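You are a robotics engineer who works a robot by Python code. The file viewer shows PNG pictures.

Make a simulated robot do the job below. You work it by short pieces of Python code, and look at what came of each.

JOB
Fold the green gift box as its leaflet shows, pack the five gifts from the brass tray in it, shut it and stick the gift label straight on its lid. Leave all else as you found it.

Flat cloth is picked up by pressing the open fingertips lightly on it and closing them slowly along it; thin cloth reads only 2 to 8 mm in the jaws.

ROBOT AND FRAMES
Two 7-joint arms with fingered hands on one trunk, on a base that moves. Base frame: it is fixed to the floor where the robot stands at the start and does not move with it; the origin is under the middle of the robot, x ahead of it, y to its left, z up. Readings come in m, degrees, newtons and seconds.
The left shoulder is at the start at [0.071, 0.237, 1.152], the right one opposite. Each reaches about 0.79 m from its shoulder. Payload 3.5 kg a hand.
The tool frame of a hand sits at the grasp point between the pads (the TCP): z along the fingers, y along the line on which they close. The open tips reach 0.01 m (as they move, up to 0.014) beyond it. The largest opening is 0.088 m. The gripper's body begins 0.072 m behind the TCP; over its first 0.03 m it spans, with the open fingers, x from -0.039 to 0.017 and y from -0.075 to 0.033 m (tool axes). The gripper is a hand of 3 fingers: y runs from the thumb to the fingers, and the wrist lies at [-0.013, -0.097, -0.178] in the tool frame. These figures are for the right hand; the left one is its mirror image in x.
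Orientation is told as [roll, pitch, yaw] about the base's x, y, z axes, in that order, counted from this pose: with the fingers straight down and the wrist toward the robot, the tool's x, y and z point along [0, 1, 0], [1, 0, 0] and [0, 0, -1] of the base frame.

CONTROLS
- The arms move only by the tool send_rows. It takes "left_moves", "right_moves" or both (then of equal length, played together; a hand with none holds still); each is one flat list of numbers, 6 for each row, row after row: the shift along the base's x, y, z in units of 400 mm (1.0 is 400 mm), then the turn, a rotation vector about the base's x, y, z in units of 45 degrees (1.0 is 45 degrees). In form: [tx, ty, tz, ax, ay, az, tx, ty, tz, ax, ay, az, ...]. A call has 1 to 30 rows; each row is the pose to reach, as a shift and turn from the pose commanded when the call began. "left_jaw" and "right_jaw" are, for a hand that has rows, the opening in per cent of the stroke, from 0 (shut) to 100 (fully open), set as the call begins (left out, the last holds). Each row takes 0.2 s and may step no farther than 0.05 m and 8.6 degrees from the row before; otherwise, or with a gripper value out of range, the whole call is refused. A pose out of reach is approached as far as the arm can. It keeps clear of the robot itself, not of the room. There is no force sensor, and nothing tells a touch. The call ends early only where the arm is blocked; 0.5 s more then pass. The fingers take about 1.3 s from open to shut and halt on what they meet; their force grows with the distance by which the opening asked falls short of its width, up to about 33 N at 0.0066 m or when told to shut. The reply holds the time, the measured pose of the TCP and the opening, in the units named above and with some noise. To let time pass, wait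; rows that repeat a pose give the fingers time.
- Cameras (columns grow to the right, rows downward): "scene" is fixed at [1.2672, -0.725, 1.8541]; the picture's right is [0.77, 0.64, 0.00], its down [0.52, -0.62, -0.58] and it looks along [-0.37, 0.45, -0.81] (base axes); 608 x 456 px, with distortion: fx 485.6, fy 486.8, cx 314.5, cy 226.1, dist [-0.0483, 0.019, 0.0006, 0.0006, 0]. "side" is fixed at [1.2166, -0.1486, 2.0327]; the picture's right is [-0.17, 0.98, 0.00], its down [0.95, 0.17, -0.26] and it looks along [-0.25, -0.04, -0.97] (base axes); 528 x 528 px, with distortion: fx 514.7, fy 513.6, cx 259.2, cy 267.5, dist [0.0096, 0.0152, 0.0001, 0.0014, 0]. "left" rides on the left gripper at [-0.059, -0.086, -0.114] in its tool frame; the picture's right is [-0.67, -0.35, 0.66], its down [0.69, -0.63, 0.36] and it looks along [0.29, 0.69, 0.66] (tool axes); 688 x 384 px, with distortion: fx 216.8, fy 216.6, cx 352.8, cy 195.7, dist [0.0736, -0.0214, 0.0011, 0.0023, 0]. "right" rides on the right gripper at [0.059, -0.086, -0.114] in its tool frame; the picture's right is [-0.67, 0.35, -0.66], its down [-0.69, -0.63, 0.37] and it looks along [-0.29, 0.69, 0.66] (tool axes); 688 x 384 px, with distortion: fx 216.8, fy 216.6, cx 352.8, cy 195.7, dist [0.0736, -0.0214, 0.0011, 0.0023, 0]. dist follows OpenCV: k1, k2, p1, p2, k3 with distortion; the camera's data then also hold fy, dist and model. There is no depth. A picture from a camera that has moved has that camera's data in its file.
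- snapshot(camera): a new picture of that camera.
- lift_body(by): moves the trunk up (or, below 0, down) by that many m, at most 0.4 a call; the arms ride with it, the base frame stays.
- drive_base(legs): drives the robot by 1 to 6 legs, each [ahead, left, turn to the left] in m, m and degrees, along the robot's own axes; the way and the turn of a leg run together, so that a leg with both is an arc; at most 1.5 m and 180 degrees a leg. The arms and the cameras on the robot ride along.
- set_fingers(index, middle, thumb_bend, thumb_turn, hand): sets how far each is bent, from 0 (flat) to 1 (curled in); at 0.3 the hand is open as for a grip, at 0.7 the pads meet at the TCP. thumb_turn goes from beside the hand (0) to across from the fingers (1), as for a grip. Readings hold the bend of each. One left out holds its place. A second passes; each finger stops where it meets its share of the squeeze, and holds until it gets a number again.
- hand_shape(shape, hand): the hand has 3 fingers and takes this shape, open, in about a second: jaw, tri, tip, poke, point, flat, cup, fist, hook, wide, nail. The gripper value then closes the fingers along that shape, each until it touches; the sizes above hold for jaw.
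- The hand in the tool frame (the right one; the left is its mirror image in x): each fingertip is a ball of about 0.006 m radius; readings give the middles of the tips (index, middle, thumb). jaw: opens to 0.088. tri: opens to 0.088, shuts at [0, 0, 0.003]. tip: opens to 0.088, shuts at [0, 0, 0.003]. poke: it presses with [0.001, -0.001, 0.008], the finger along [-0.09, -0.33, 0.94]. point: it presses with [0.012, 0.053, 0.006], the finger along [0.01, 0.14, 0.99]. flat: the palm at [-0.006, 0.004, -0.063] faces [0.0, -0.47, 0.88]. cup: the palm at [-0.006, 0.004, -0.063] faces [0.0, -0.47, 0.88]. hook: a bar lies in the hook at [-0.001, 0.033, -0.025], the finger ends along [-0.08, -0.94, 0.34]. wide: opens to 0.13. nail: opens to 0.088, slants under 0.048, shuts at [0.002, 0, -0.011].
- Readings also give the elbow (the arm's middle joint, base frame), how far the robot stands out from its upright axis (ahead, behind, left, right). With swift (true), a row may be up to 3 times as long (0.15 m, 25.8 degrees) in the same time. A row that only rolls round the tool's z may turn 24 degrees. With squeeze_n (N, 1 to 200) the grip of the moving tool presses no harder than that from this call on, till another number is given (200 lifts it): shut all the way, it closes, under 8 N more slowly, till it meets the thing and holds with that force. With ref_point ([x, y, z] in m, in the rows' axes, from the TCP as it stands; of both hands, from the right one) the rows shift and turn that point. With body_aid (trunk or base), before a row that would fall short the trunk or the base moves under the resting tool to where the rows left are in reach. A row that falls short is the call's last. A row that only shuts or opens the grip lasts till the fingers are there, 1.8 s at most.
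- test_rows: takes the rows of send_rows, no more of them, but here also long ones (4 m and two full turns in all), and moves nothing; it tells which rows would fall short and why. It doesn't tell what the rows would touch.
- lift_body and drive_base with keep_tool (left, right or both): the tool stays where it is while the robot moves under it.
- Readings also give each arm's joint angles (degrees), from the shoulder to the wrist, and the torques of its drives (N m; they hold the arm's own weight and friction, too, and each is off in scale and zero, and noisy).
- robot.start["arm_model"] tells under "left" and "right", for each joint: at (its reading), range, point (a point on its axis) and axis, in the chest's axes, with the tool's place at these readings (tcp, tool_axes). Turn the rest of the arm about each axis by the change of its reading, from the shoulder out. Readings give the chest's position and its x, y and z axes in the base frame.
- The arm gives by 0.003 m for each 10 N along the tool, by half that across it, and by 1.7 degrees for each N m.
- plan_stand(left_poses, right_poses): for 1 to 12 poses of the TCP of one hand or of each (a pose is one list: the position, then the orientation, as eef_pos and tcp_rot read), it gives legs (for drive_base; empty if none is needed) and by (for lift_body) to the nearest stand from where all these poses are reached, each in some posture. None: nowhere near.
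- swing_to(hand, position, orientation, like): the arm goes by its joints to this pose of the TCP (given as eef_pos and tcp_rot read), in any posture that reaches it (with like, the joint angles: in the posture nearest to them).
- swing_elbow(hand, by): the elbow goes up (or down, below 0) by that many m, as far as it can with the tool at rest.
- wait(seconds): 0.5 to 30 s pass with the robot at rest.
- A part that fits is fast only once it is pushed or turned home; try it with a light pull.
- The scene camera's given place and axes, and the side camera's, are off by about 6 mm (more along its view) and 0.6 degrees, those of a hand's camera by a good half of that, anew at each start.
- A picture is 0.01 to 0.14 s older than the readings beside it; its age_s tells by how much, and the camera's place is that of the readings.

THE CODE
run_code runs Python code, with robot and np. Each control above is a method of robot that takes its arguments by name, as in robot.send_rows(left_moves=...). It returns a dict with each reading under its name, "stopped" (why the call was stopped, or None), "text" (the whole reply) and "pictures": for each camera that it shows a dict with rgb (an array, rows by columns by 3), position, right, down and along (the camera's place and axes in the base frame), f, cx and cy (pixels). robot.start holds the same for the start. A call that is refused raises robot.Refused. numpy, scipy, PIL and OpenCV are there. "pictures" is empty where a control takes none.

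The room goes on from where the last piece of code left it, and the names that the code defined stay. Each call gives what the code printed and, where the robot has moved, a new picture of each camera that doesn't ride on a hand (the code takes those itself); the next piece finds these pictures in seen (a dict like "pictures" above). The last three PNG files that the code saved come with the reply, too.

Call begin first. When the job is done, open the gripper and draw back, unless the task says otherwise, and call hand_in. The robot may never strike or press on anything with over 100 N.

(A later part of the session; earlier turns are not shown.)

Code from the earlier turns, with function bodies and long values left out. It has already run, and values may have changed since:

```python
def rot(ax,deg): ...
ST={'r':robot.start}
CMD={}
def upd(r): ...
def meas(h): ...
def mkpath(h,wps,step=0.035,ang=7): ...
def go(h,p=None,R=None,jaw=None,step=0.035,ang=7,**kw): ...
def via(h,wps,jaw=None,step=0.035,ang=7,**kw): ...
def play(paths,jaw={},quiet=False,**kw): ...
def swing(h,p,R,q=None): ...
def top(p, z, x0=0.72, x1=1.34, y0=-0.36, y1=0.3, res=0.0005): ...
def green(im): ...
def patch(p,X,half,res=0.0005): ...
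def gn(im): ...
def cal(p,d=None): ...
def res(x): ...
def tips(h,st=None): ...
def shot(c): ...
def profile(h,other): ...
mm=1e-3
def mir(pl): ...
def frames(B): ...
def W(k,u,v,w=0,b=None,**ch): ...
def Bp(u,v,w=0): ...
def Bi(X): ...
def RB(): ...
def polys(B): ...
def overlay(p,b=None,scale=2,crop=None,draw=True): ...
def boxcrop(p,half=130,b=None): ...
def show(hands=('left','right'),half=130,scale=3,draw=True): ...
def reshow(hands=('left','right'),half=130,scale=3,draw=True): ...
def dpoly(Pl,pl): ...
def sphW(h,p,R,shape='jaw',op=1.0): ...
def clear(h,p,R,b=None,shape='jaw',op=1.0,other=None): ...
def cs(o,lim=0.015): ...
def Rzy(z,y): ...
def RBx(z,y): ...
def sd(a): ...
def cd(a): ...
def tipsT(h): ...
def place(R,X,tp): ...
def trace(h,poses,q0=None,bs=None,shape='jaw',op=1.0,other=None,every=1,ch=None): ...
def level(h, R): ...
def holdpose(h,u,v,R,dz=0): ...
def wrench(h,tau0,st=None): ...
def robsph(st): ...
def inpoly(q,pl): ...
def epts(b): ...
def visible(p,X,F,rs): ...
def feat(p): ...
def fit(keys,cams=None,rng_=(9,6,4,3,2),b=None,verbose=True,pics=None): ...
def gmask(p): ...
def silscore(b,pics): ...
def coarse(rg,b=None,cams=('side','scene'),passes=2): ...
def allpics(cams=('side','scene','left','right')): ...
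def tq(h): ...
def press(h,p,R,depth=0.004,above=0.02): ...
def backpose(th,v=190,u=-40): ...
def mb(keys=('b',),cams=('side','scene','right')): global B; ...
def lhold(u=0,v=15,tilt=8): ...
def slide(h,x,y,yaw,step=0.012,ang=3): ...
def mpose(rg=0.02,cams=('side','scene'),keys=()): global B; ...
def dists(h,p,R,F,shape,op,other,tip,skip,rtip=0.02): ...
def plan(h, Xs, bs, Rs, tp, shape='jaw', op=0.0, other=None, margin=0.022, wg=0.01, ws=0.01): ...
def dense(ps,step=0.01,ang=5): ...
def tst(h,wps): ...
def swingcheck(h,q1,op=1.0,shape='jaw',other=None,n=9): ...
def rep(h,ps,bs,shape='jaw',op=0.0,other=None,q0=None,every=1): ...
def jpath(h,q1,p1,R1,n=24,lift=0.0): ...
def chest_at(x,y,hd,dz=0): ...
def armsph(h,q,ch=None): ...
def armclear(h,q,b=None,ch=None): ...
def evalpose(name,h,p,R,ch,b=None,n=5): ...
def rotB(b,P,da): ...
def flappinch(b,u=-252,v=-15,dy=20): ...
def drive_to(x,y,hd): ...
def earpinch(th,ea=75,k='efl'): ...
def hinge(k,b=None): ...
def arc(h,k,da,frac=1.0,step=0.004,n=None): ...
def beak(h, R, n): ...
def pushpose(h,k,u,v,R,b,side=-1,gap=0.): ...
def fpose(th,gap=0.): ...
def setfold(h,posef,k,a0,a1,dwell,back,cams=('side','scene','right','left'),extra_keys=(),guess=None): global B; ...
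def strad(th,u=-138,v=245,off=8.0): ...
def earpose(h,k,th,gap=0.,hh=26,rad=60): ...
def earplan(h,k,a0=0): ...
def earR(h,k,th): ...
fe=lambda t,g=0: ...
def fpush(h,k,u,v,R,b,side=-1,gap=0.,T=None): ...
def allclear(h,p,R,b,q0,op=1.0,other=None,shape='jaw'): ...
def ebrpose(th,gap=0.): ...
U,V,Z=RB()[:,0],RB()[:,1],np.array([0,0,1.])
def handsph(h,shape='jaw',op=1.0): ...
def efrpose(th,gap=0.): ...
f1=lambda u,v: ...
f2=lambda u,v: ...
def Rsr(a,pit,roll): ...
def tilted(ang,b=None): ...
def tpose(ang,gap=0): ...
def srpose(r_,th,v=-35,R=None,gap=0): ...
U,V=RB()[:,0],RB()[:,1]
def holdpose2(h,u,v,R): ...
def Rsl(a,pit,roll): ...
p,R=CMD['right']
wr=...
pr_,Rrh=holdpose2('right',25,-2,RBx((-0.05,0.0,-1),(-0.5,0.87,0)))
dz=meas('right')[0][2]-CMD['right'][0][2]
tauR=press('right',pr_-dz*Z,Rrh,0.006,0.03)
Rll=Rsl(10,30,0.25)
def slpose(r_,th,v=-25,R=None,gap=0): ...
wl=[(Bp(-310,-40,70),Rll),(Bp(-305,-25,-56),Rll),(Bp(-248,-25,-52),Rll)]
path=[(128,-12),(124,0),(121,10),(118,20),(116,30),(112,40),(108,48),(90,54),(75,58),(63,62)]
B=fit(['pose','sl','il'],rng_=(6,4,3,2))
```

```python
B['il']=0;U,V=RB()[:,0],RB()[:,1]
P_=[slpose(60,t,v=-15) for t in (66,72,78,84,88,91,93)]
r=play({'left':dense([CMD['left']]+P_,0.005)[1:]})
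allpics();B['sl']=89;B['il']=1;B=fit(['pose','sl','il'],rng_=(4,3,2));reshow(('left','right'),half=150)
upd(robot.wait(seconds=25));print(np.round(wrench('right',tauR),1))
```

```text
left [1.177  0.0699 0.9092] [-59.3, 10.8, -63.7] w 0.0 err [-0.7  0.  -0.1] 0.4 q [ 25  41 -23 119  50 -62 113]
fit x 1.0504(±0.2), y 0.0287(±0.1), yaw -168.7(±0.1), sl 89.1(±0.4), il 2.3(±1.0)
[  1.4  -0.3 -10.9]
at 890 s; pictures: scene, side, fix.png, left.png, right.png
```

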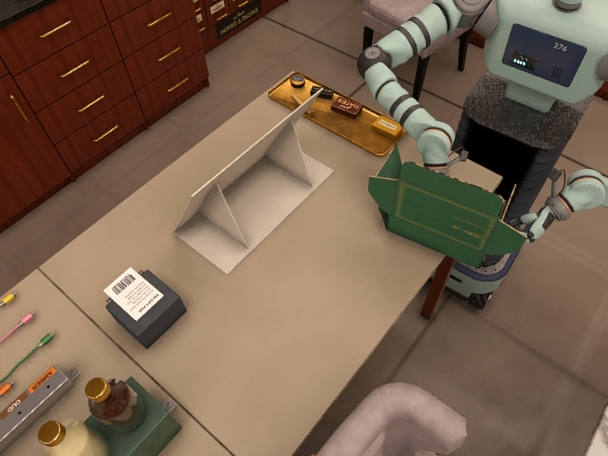

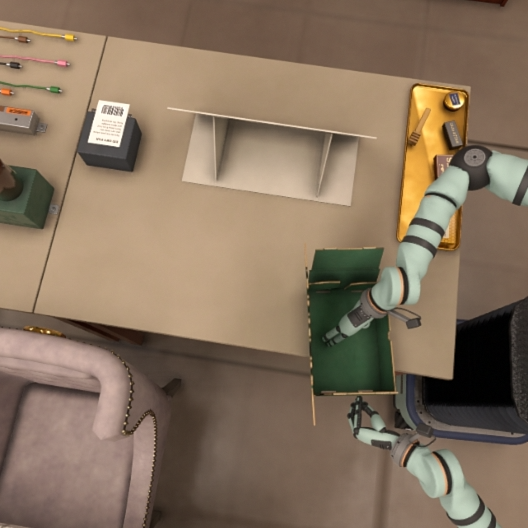

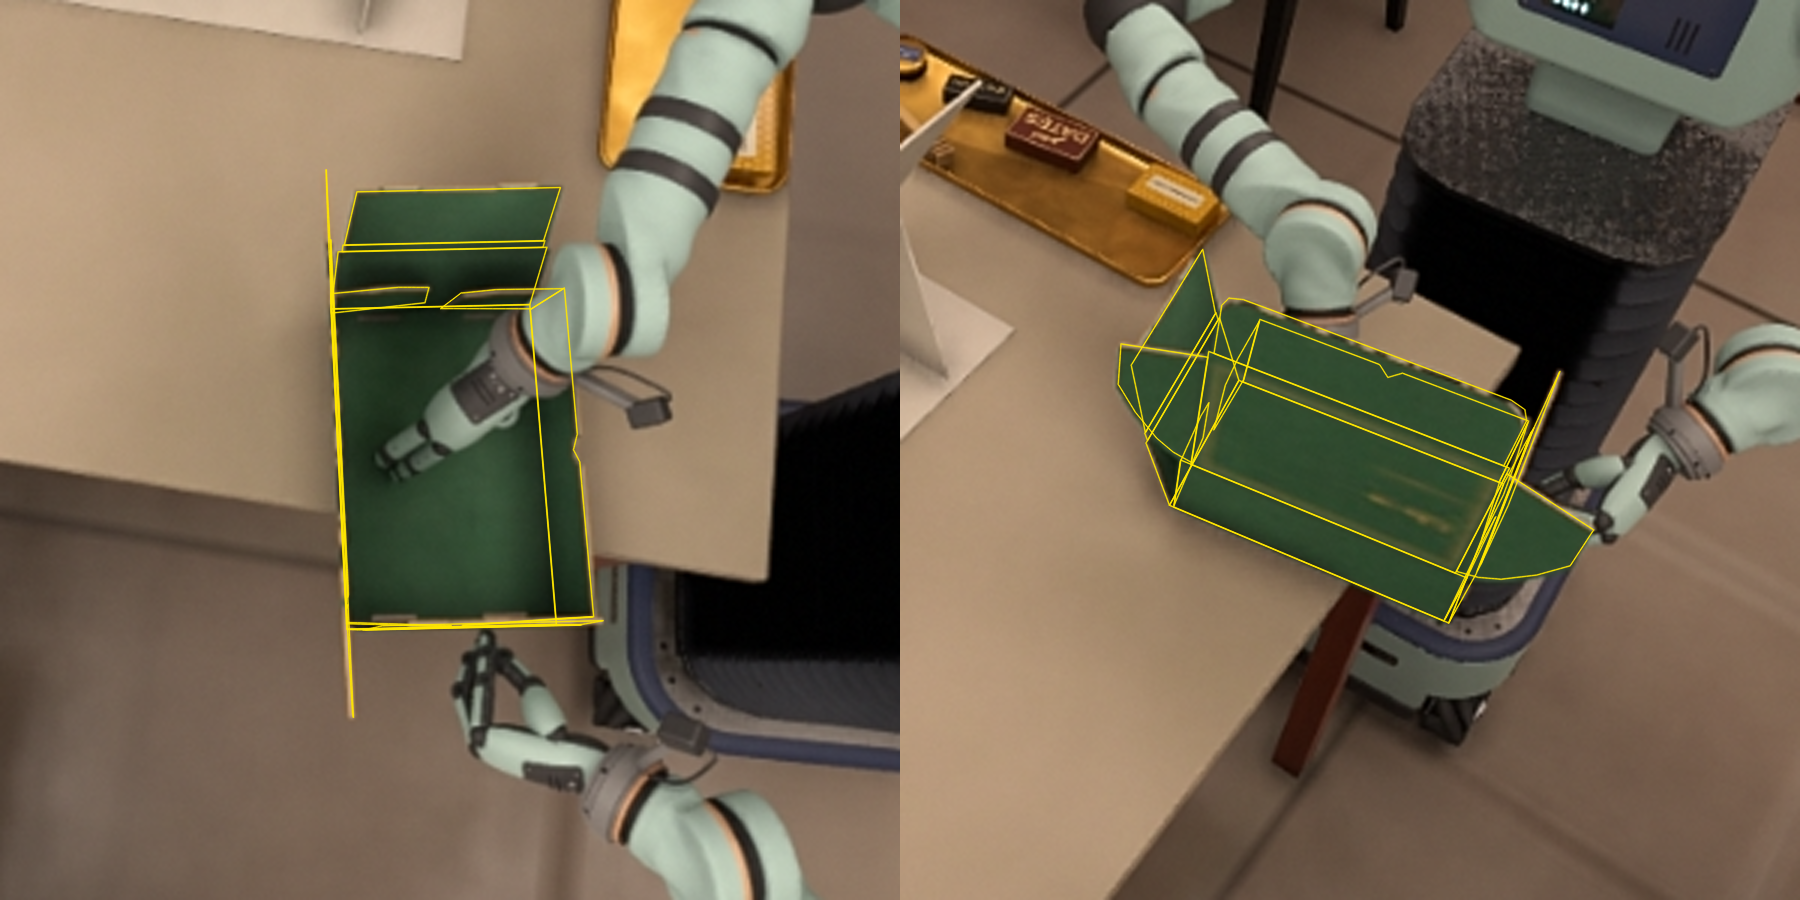

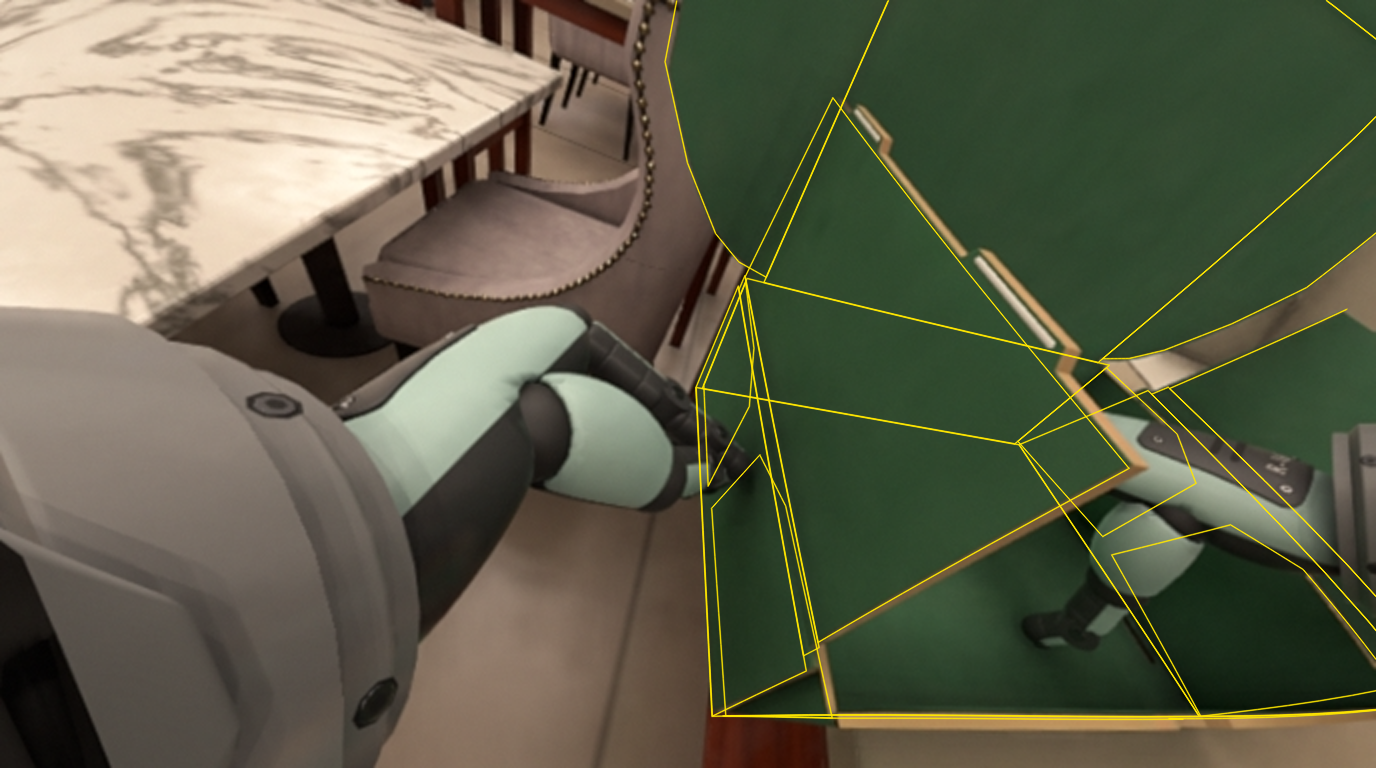

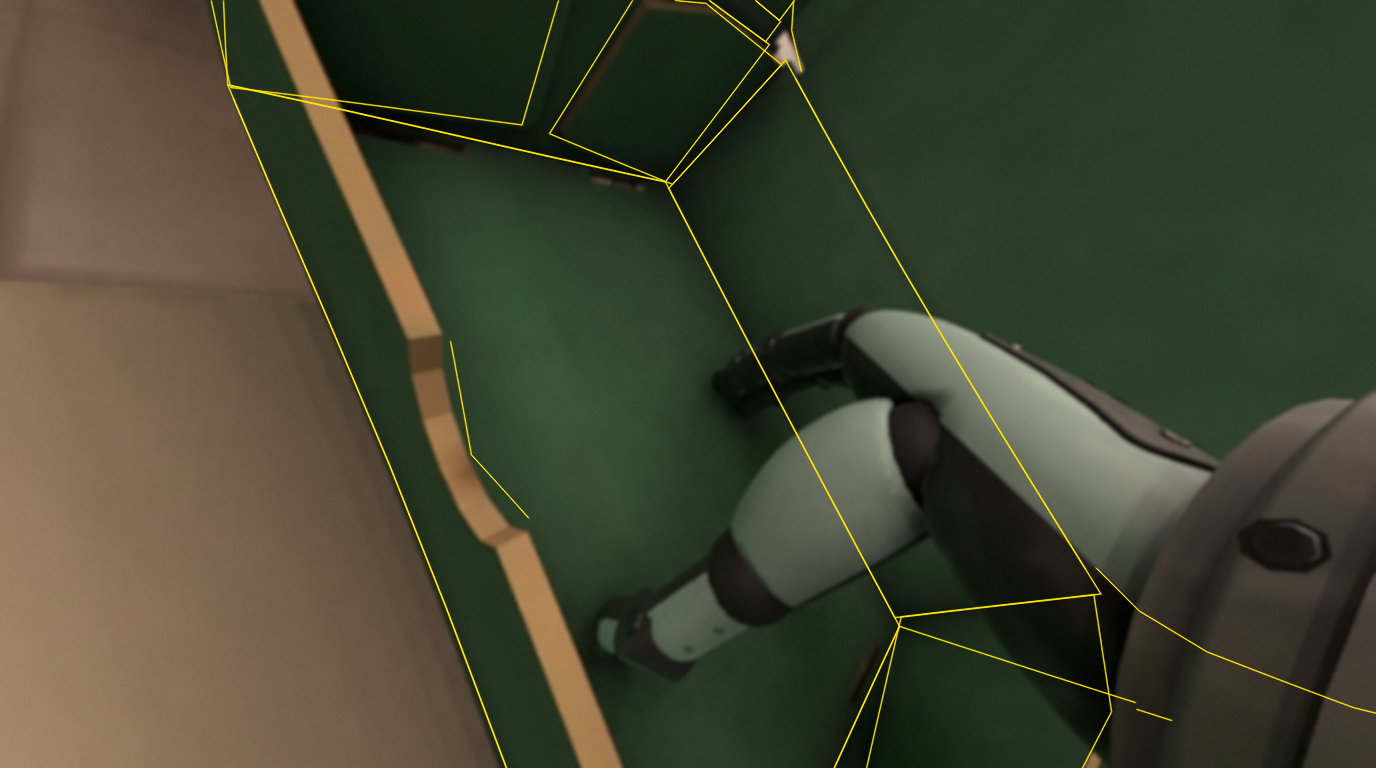

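```python
def rollpose(h,th,wall=90,v=0,psi=12,gap=0,ts=131,tw=29):
    sg=1 if h=='right' else -1
    rho=np.interp(th,[0,90,105,120,135,150,165,180],[55,55,52,50,48,45,43,41])
    F=np.array([118.,73.])+rho*np.array([-sd(th),cd(th)])+(13+gap)*np.array([cd(th),sd(th)])
    if wall!=90:
        a=90-wall;d=F-[122,0];F=np.array([122,0])+[d[0]*cd(a)+d[1]*sd(a),-d[0]*sd(a)+d[1]*cd(a)]
    if th<=90: t=np.interp(th,[0,45,90],[22,28,39])+0.5*(90-wall);dist=99.5
    else:
        d=np.array([ts+np.interp(th,[90,110],[6,0]),tw-np.interp(th,[90,110],[5,0])])-F;t=np.degrees(np.arctan2(-d[1],d[0]));dist=min(99.5,np.hypot(d[0]/cd(psi),d[1]))
        t=max(t,9)
    op=(dist-12.5)/87*100
    R=RB()@rot('z',-sg*psi)@Rzy((-sg*sd(t),0,-cd(t)),(-sg*cd(t),0,sd(t)))
    tp=np.array([0,dist/2,0.0]) *mm+[0,0,np.interp(op,[0,50,100],[0.003,0.006,0.0025])]
    return Bp(sg*F[0],v+ (dist/2)*sd(psi),F[1])-R@tp,R,op
O=sphW('right',*meas('right'));q=np.array(ST['r']['left_joint angles'])
p,R=CMD['left'];pa=rollpose('left',0,66,gap=10)
wl=[slpose(60,70,-15),slpose(62,48,-15),(Bp(-225,-20,55),Rll),(Bp(-270,-10,90),pa[1]),pa[:2]]
q=rep('left',mkpath('left',wl[:3],0.03),[dict(B,sl=68)]*9,op=0,every=3)
for wall,th in [(66,0),(80,0),(90,0),(90,30),(90,60),(90,90),(90,105),(90,120),(90,135),(90,150),(90,165),(90,180)]:
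    p,R,op=rollpose('left',th,wall);b=dict(B,sl=wall,pl=th/2,il=th/2)
    q,e,o=allclear('left',p,R,b,q,op=op/100,other=O);print(wall,th,round(op),np.round(Bi(p)),np.round(q).astype(int),round(e,3),cs(o,0.012))
```

```text
0 z [ 0.86  0.14 -0.5 ] y [-0.26  0.95 -0.18] [ 22  43 -21 117  51 -57 109]  elb [1.46 0.45 0.93] {'sl': -1, 'pl': 7} {}
3 z [ 0.86  0.14 -0.5 ] y [-0.26  0.95 -0.18] [ 15  55 -15 118  62 -48 100]  elb [1.5  0.49 0.97] {} {}
66 0 100 [-224.    1.   88.] [ 33  51 -13  90 135 -72 -43] 0.0 {'il': 0}
80 0 100 [-198.    1.  104.] [ 39  53 -19  95 127 -71 -31] 0.0 {'il': 0}
90 0 100 [-177.    1.  112.] [ 45  53 -23  96 121 -72 -23] 0.0 {'il': 0}
90 30 100 [-147.    1.  108.] [ 44  49 -23  96 118 -68 -24] 0.0 {'il': -2}
90 60 100 [-120.    1.   88.] [ 41  42 -21  95 116 -64 -30] 0.0 {'il': -2}
90 90 100 [-102.    2.   57.] [ 36  34 -18  90 118 -63 -42] 0.0 {'efl': 11, 'sl': 10, 'il': -1}
90 105 81 [-100.    1.   53.] [ 38  36 -22  91 113 -63 -36] 0.0 {'efl': 4, 'ebl': 10, 'sl': 4, 'pl': 11, 'il': 0}
90 120 67 [-102.    0.   48.] [ 42  39 -26  92 108 -64 -28] 0.0 {'efl': 3, 'ebl': 10, 'sl': 2, 'pl': 7, 'il': 0}
90 135 55 [-105.   -0.   44.] [ 46  41 -30  92 105 -67 -21] 0.0 {'efl': 3, 'ebl': 9, 'sl': 2, 'pl': 4, 'il': 0}
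90 150 42 [-109.   -0.   40.] [ 49  42 -33  92 104 -70 -16] 0.0 {'efl': 3, 'ebl': 8, 'sl': 1, 'pl': 3, 'il': -1}
90 165 29 [-113.   -0.   37.] [ 51  43 -36  92 103 -73 -12] 0.0 {'efl': 3, 'ebl': 7, 'sl': 1, 'pl': 2, 'il': -1}
90 180 16 [-119.   -0.   34.] [ 51  44 -36  92 104 -73 -13] 0.0 {'efl': 3, 'ebl': 6, 'sl': 0, 'pl': 2, 'il': -2}
at 890 s; pictures: none, as the robot has not moved
```

```python
via('left',wl[:3],step=0.012)
allpics(('side','scene','left'));B['sl']=68;B['il']=2;B=fit(['pose','sl','il'],rng_=(6,4,3,2))
pa=rollpose('left',0,B['sl'],gap=12)
w2=[(Bp(-285,-10,85),pa[1]),pa[:2]]
q=rep('left',mkpath('left',w2,0.03),None,op=1,every=2,other=O)
```

```text
left [1.2673 0.0932 0.908 ] [-59.3, 10.9, -63.7] w 0.0 err [0.2 0.9 0.5] 0.5 q [ 16  56 -16 118  62 -47 100]
fit x 1.0513(±0.2), y 0.0299(±0.1), yaw -168.6(±0.1), sl 71.0(±0.6), il -3.6(±1.2)
0 z [ 0.85  0.11 -0.52] y [-0.19  0.98 -0.1 ] [ 16  59 -17 117  64 -41  90]  elb [1.51 0.49 0.98] {} {}
2 z [ 0.82  0.06 -0.57] y [-0.03  1.    0.07] [ 19  66 -23 113  75 -27  66]  elb [1.53 0.49 1.02] {} {}
4 z [ 0.78  0.03 -0.63] y [0.14 0.96 0.22] [ 21  70 -26 109 101 -22  28]  elb [1.54 0.48 1.04] {} {}
6 z [ 0.73  0.01 -0.69] y [0.32 0.88 0.35] [ 18  62 -15 105 115 -37   5]  elb [1.52 0.48 1.  ] {} {}
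8 z [ 0.67  0.01 -0.74] y [0.48 0.75 0.45] [ 19  55  -8 100 122 -52  -9]  elb [1.51 0.48 0.98] {} {}
10 z [ 0.62  0.03 -0.79] y [0.63 0.59 0.51] [ 21  51  -3  96 127 -66 -19]  elb [1.49 0.46 0.96] {} {}
12 z [ 0.56  0.06 -0.82] y [0.75 0.39 0.54] [ 24  48   0  92 131 -79 -28]  elb [1.48 0.45 0.96] {} {}
14 z [ 0.51  0.11 -0.85] y [0.83 0.18 0.52] [ 28  47   2  89 135 -90 -36]  elb [1.48 0.43 0.96] {} {}
16 z [ 0.51  0.11 -0.85] y [0.83 0.18 0.52] [ 32  43  -2  91 126 -85 -32]  elb [1.46 0.4  0.95] {'il': 9} {}
at 895 s; pictures: scene, side
```

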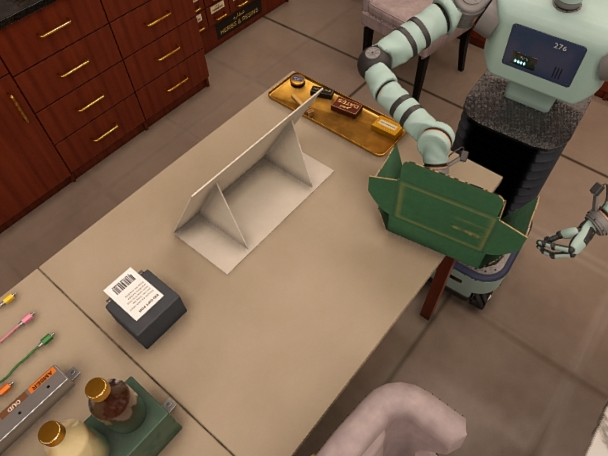

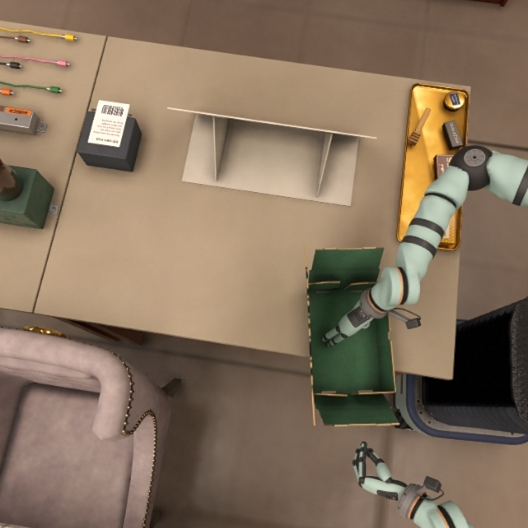

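```python
via('left',w2[:1],step=0.03,quiet=True);via('left',w2[1:],jaw=100,step=0.008);upd(robot.wait(seconds=0.7));print(tipsT('left'))
P_=[rollpose('left',0,w)[:2] for w in (71,76,81,86,90)]+[rollpose('left',t)[:2] for t in range(5,46,5)]
r=play({'left':dense([CMD['left']]+P_,0.005)[1:]})
allpics();B.update(sl=90,pl=22,il=22);B=fit(['pose','sl','pl','il'],rng_=(6,4,3,2));reshow(('left','right'),half=150);print(np.round(wrench('right',tauR),1))
```

```text
left [1.2737 0.0736 0.943 ] [0.1, -31.3, -156.7] w 0.0813 err [0.2 0.3 0.2] 0.2 q [ 33  52 -12  92 132 -74 -38]
[[-0.0058  0.0491  0.0015]
 [ 0.0102  0.0496  0.0028]
 [ 0.0003 -0.0493  0.0014]]
left [1.1824 0.0557 0.9529] [0.0, -27.9, -156.6] w 0.0816 err [1.1 0.7 0.5] 0.1 q [ 43  47 -22  97 116 -66 -25]
fit x 1.0503(±0.2), y 0.0294(±0.1), yaw -168.8(±0.1), sl 90.1(±0.5), pl 0.7(±6.1), il 42.9(±6.3)
[  0.8   0.7 -10.4]
at 912 s; pictures: scene, side, fix.png, left.png, right.png
```

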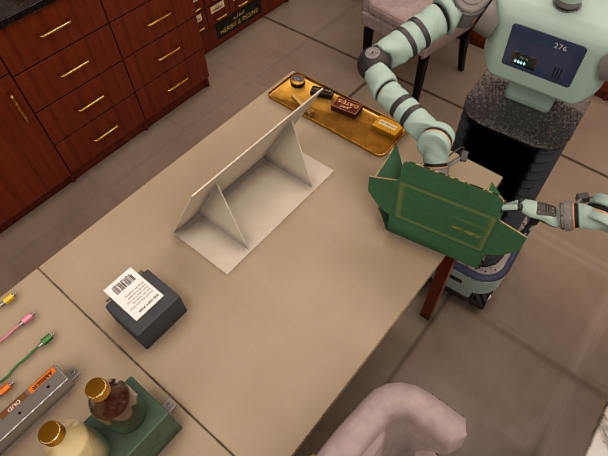

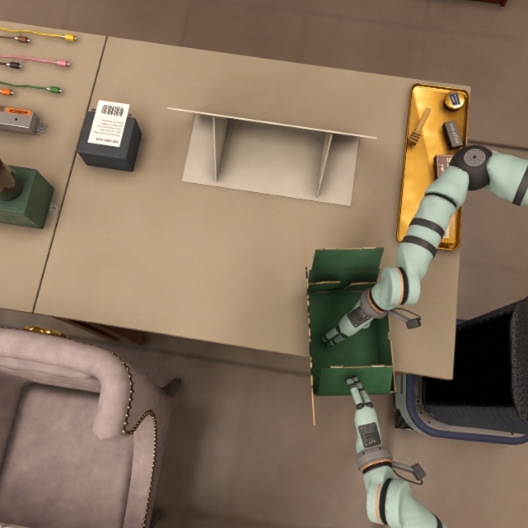

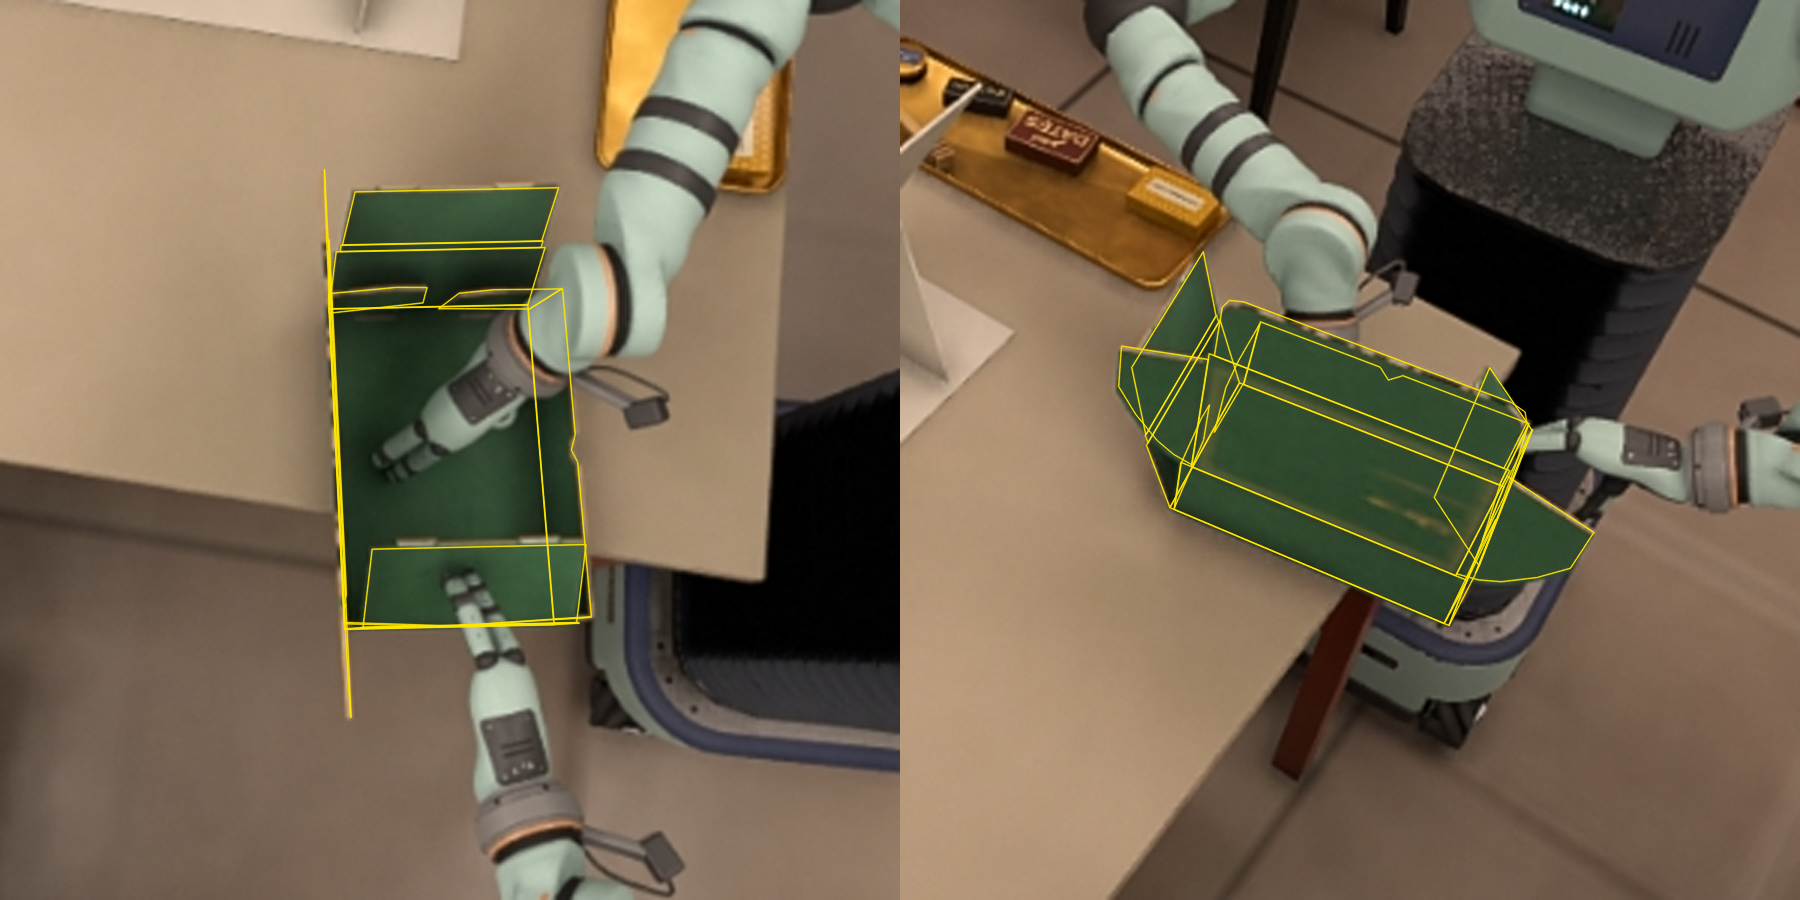

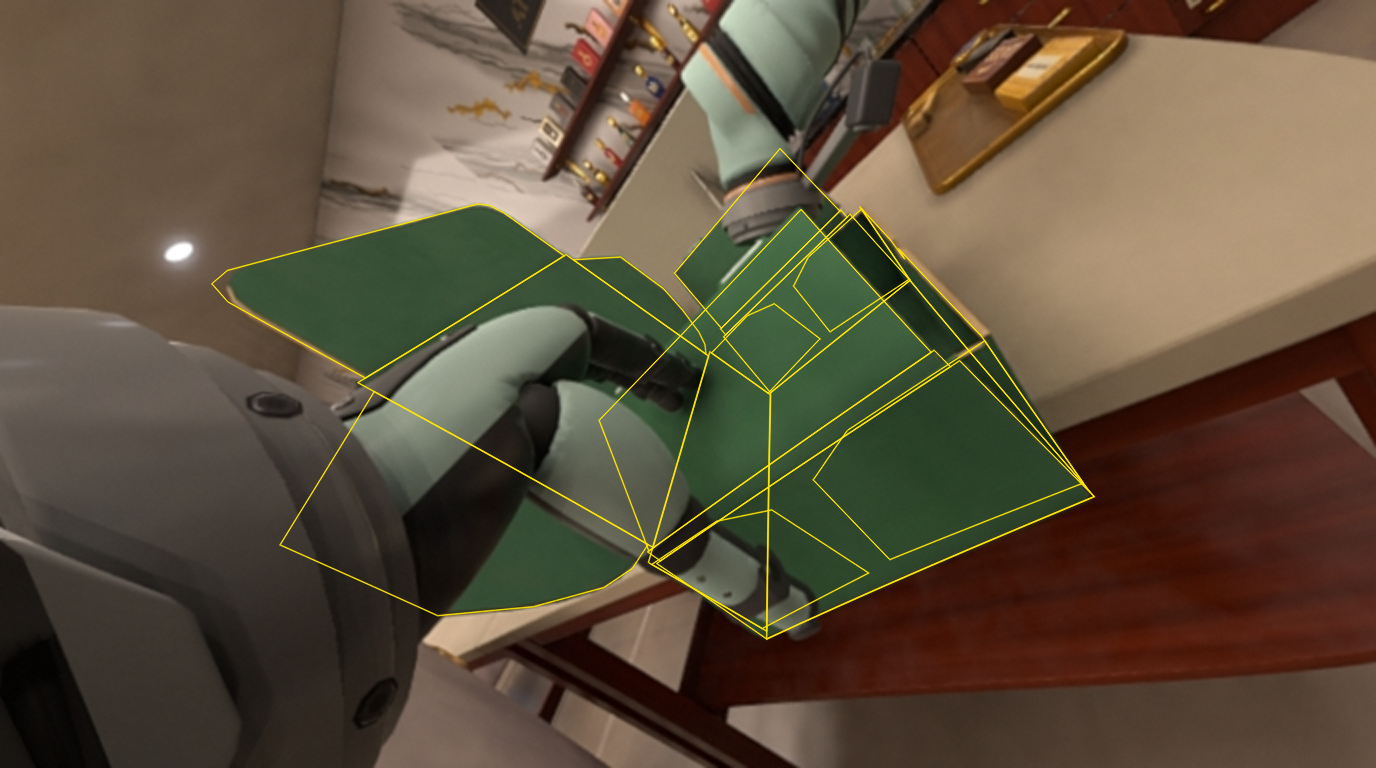

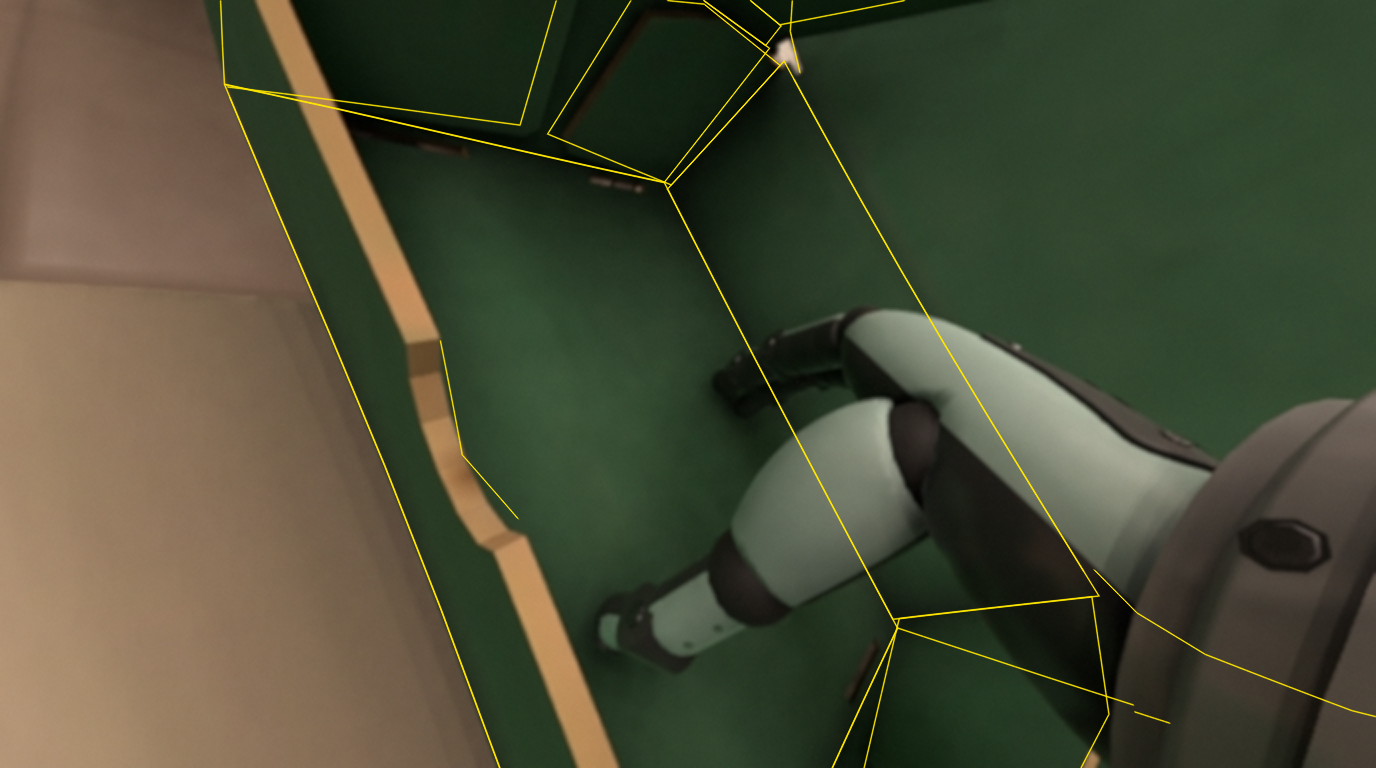

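```python
def rollto(h,t0,t1,**kw):
    ths=np.linspace(t0,t1,max(2,int(round((t1-t0)/4)))+1)[1:];P_=[rollpose(h,t,**kw) for t in ths]
    op=P_[-1][2];return play({h:dense([CMD[h]]+[a[:2] for a in P_],0.005)[1:]},{h:min(100,op)},quiet=True)
rollto('left',45,90)
for a in (90,97,105,112): rollto('left',a,{90:97,97:105,105:112,112:120}[a])
print(np.round([Bi(t) for t in tips('left')]))
allpics();B.update(sl=90,pl=60,il=60);B=fit(['pose','sl','pl','il','f','b'],rng_=(6,4,3,2));reshow(('left','right'),half=120,scale=4);print(np.round(wrench('right',tauR),1))
```

```text
[[ -67.    1.   61.]
 [ -69.   15.   61.]
 [-132.   -8.   29.]]
fit x 1.0503(±0.2), y 0.0296(±0.2), yaw -168.7(±0.1), sl 89.6(±0.5), pl 71.1(±5.7), il 44.1(±6.2), f 86.3(±0.3), b 85.0(±0.1)
[  1.   -0.6 -10.6]
at 922 s; pictures: scene, side, fix.png, left.png, right.png
```

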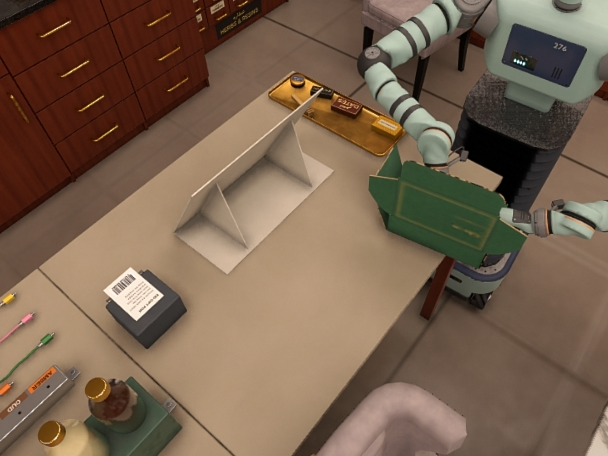

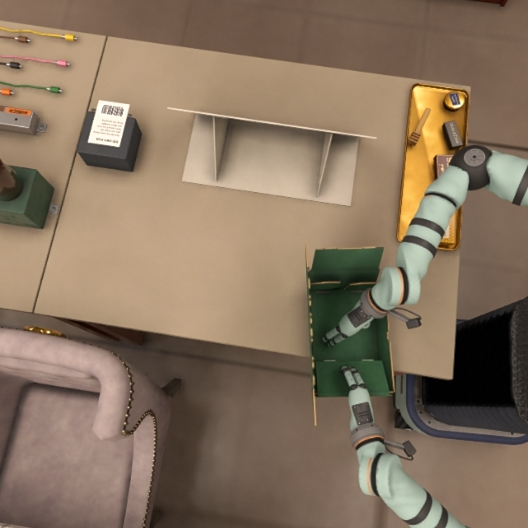

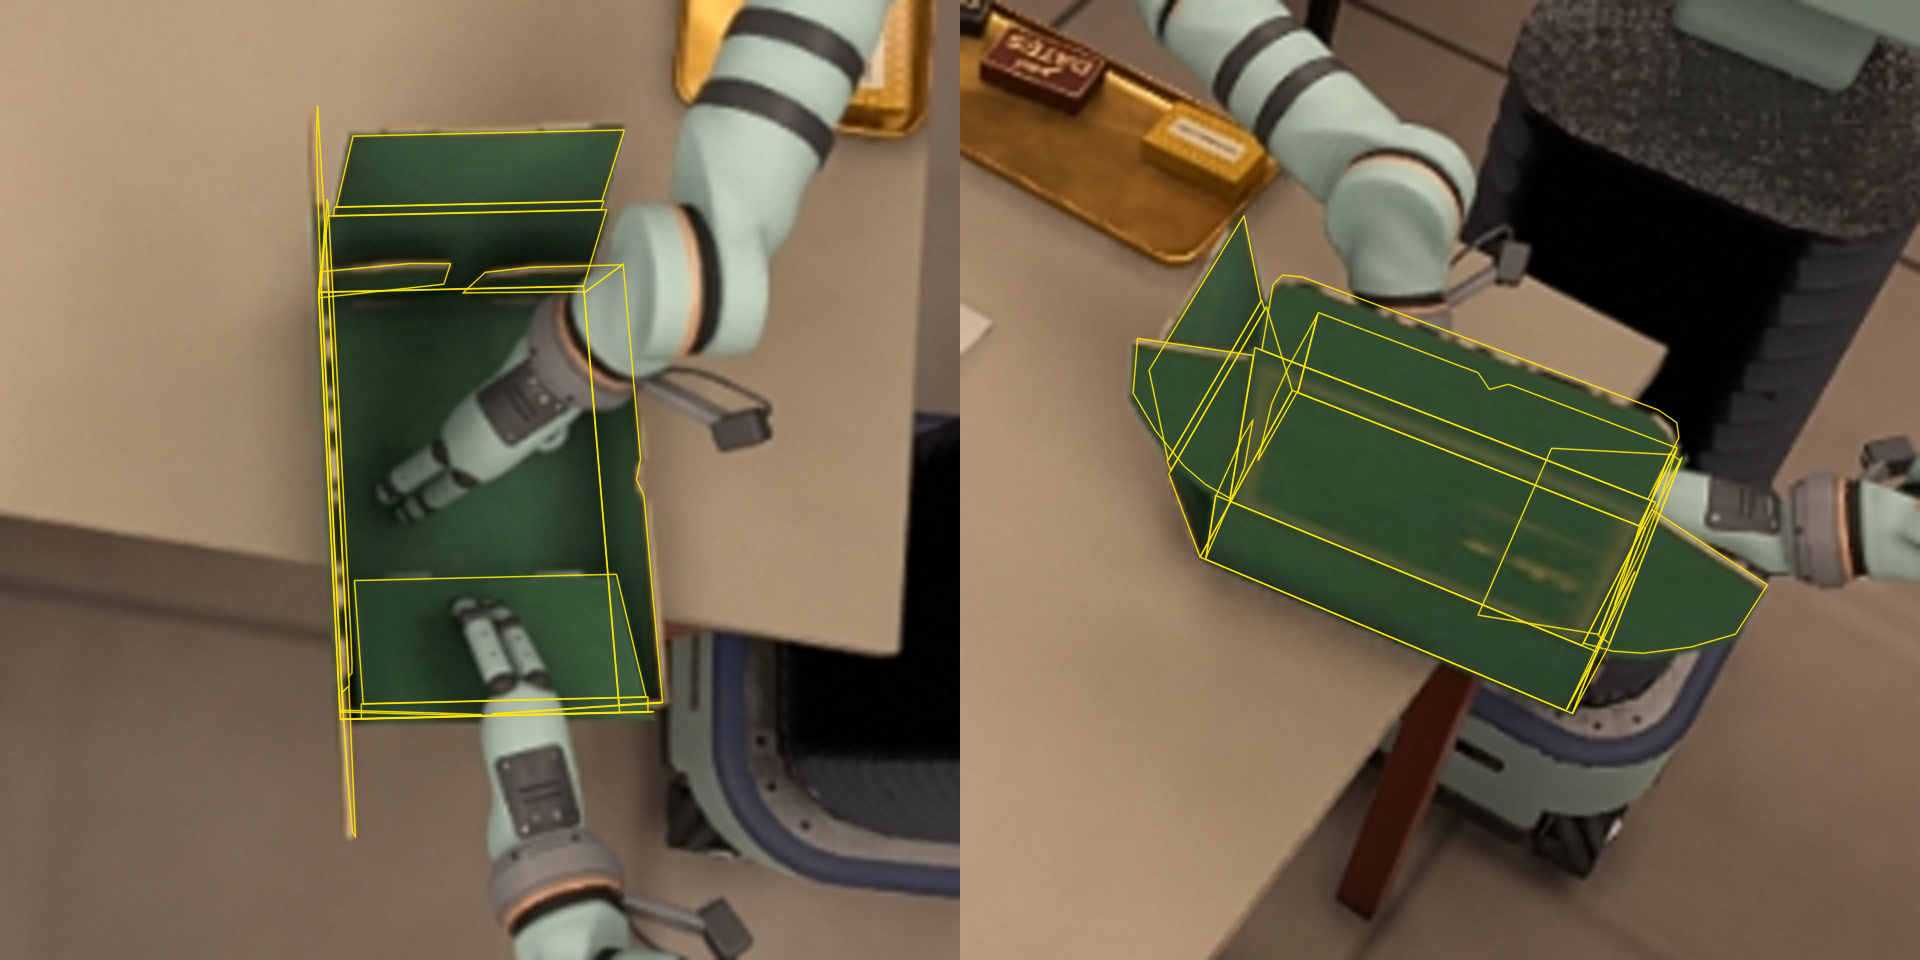

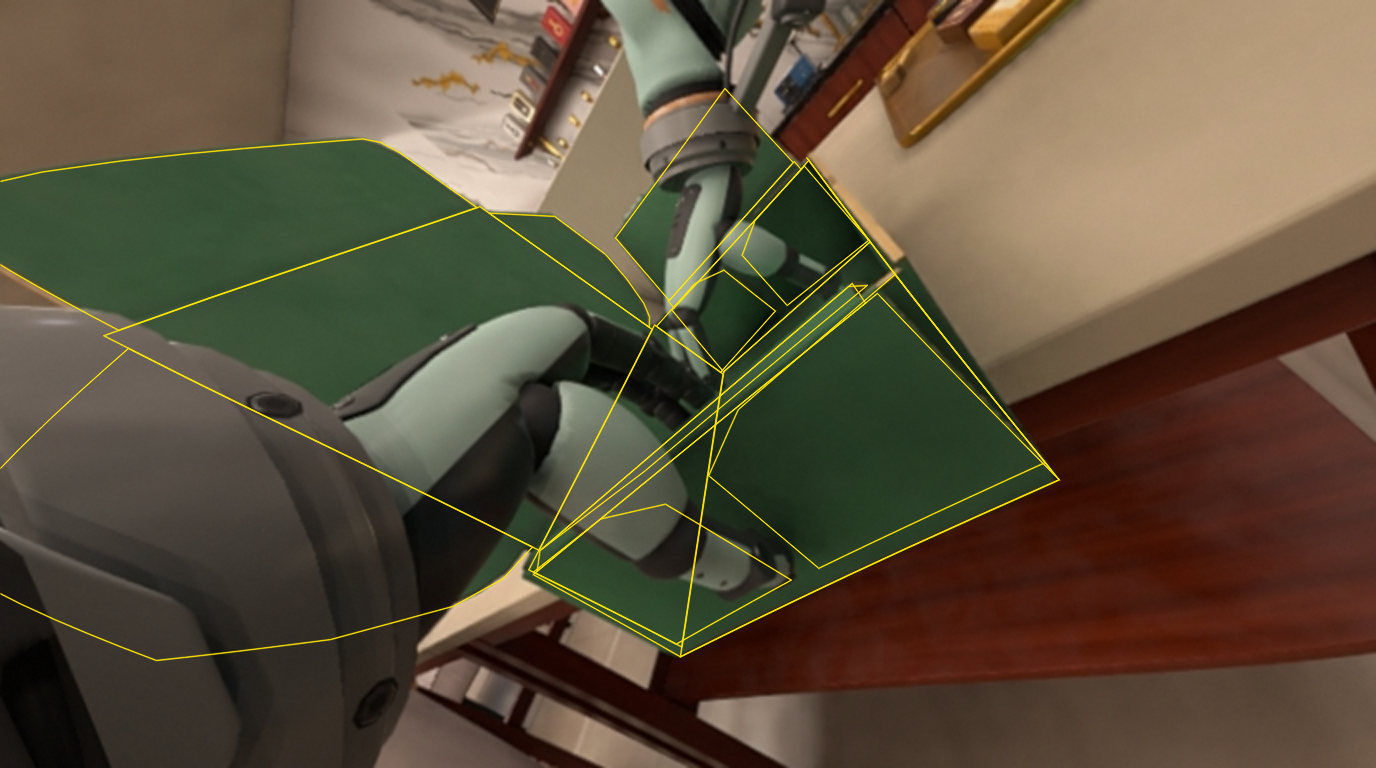

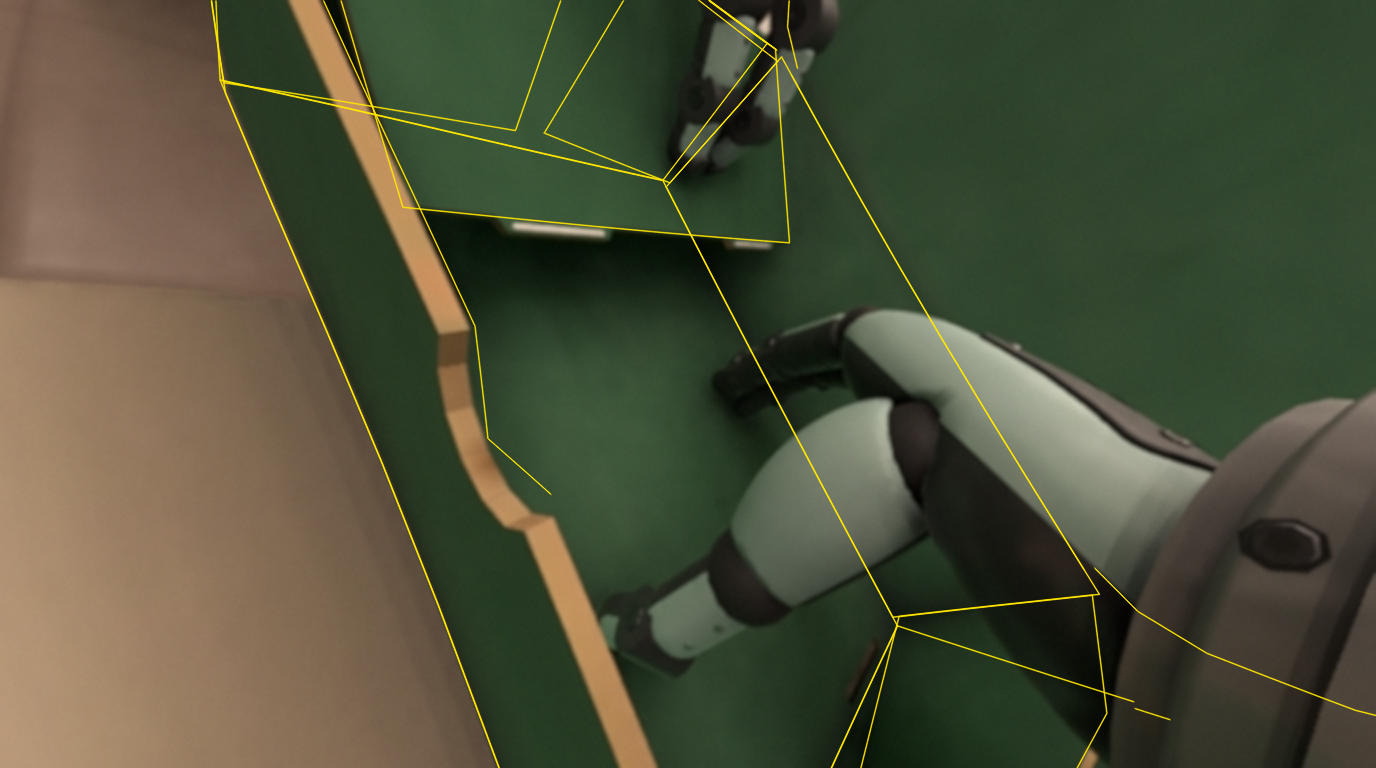

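```python
for a in (120,128,136,144,152): rollto('left',a,a+8)
print(np.round([Bi(t) for t in tips('left')]),ST['r']['left_width'])
allpics();B.update(sl=90,pl=80,il=77);B=fit(['pose','sl','il','f','b'],rng_=(6,4,3,2));reshow(('left','right'),half=120,scale=4,draw=False);print(np.round(wrench('right',tauR),1))
```

```text
[[ -89.    0.   39.]
 [ -89.   14.   38.]
 [-128.   -4.   33.]] 0.029
fit x 1.0506(±0.2), y 0.0289(±0.2), yaw -168.8(±0.1), sl 89.6(±0.5), il 71.8(±1.2), f 86.7(±0.3), b 86.4(±0.1)
[-1.1  0.7 -9.6]
at 930 s; pictures: scene, side, fix.png, left.png, right.png
```

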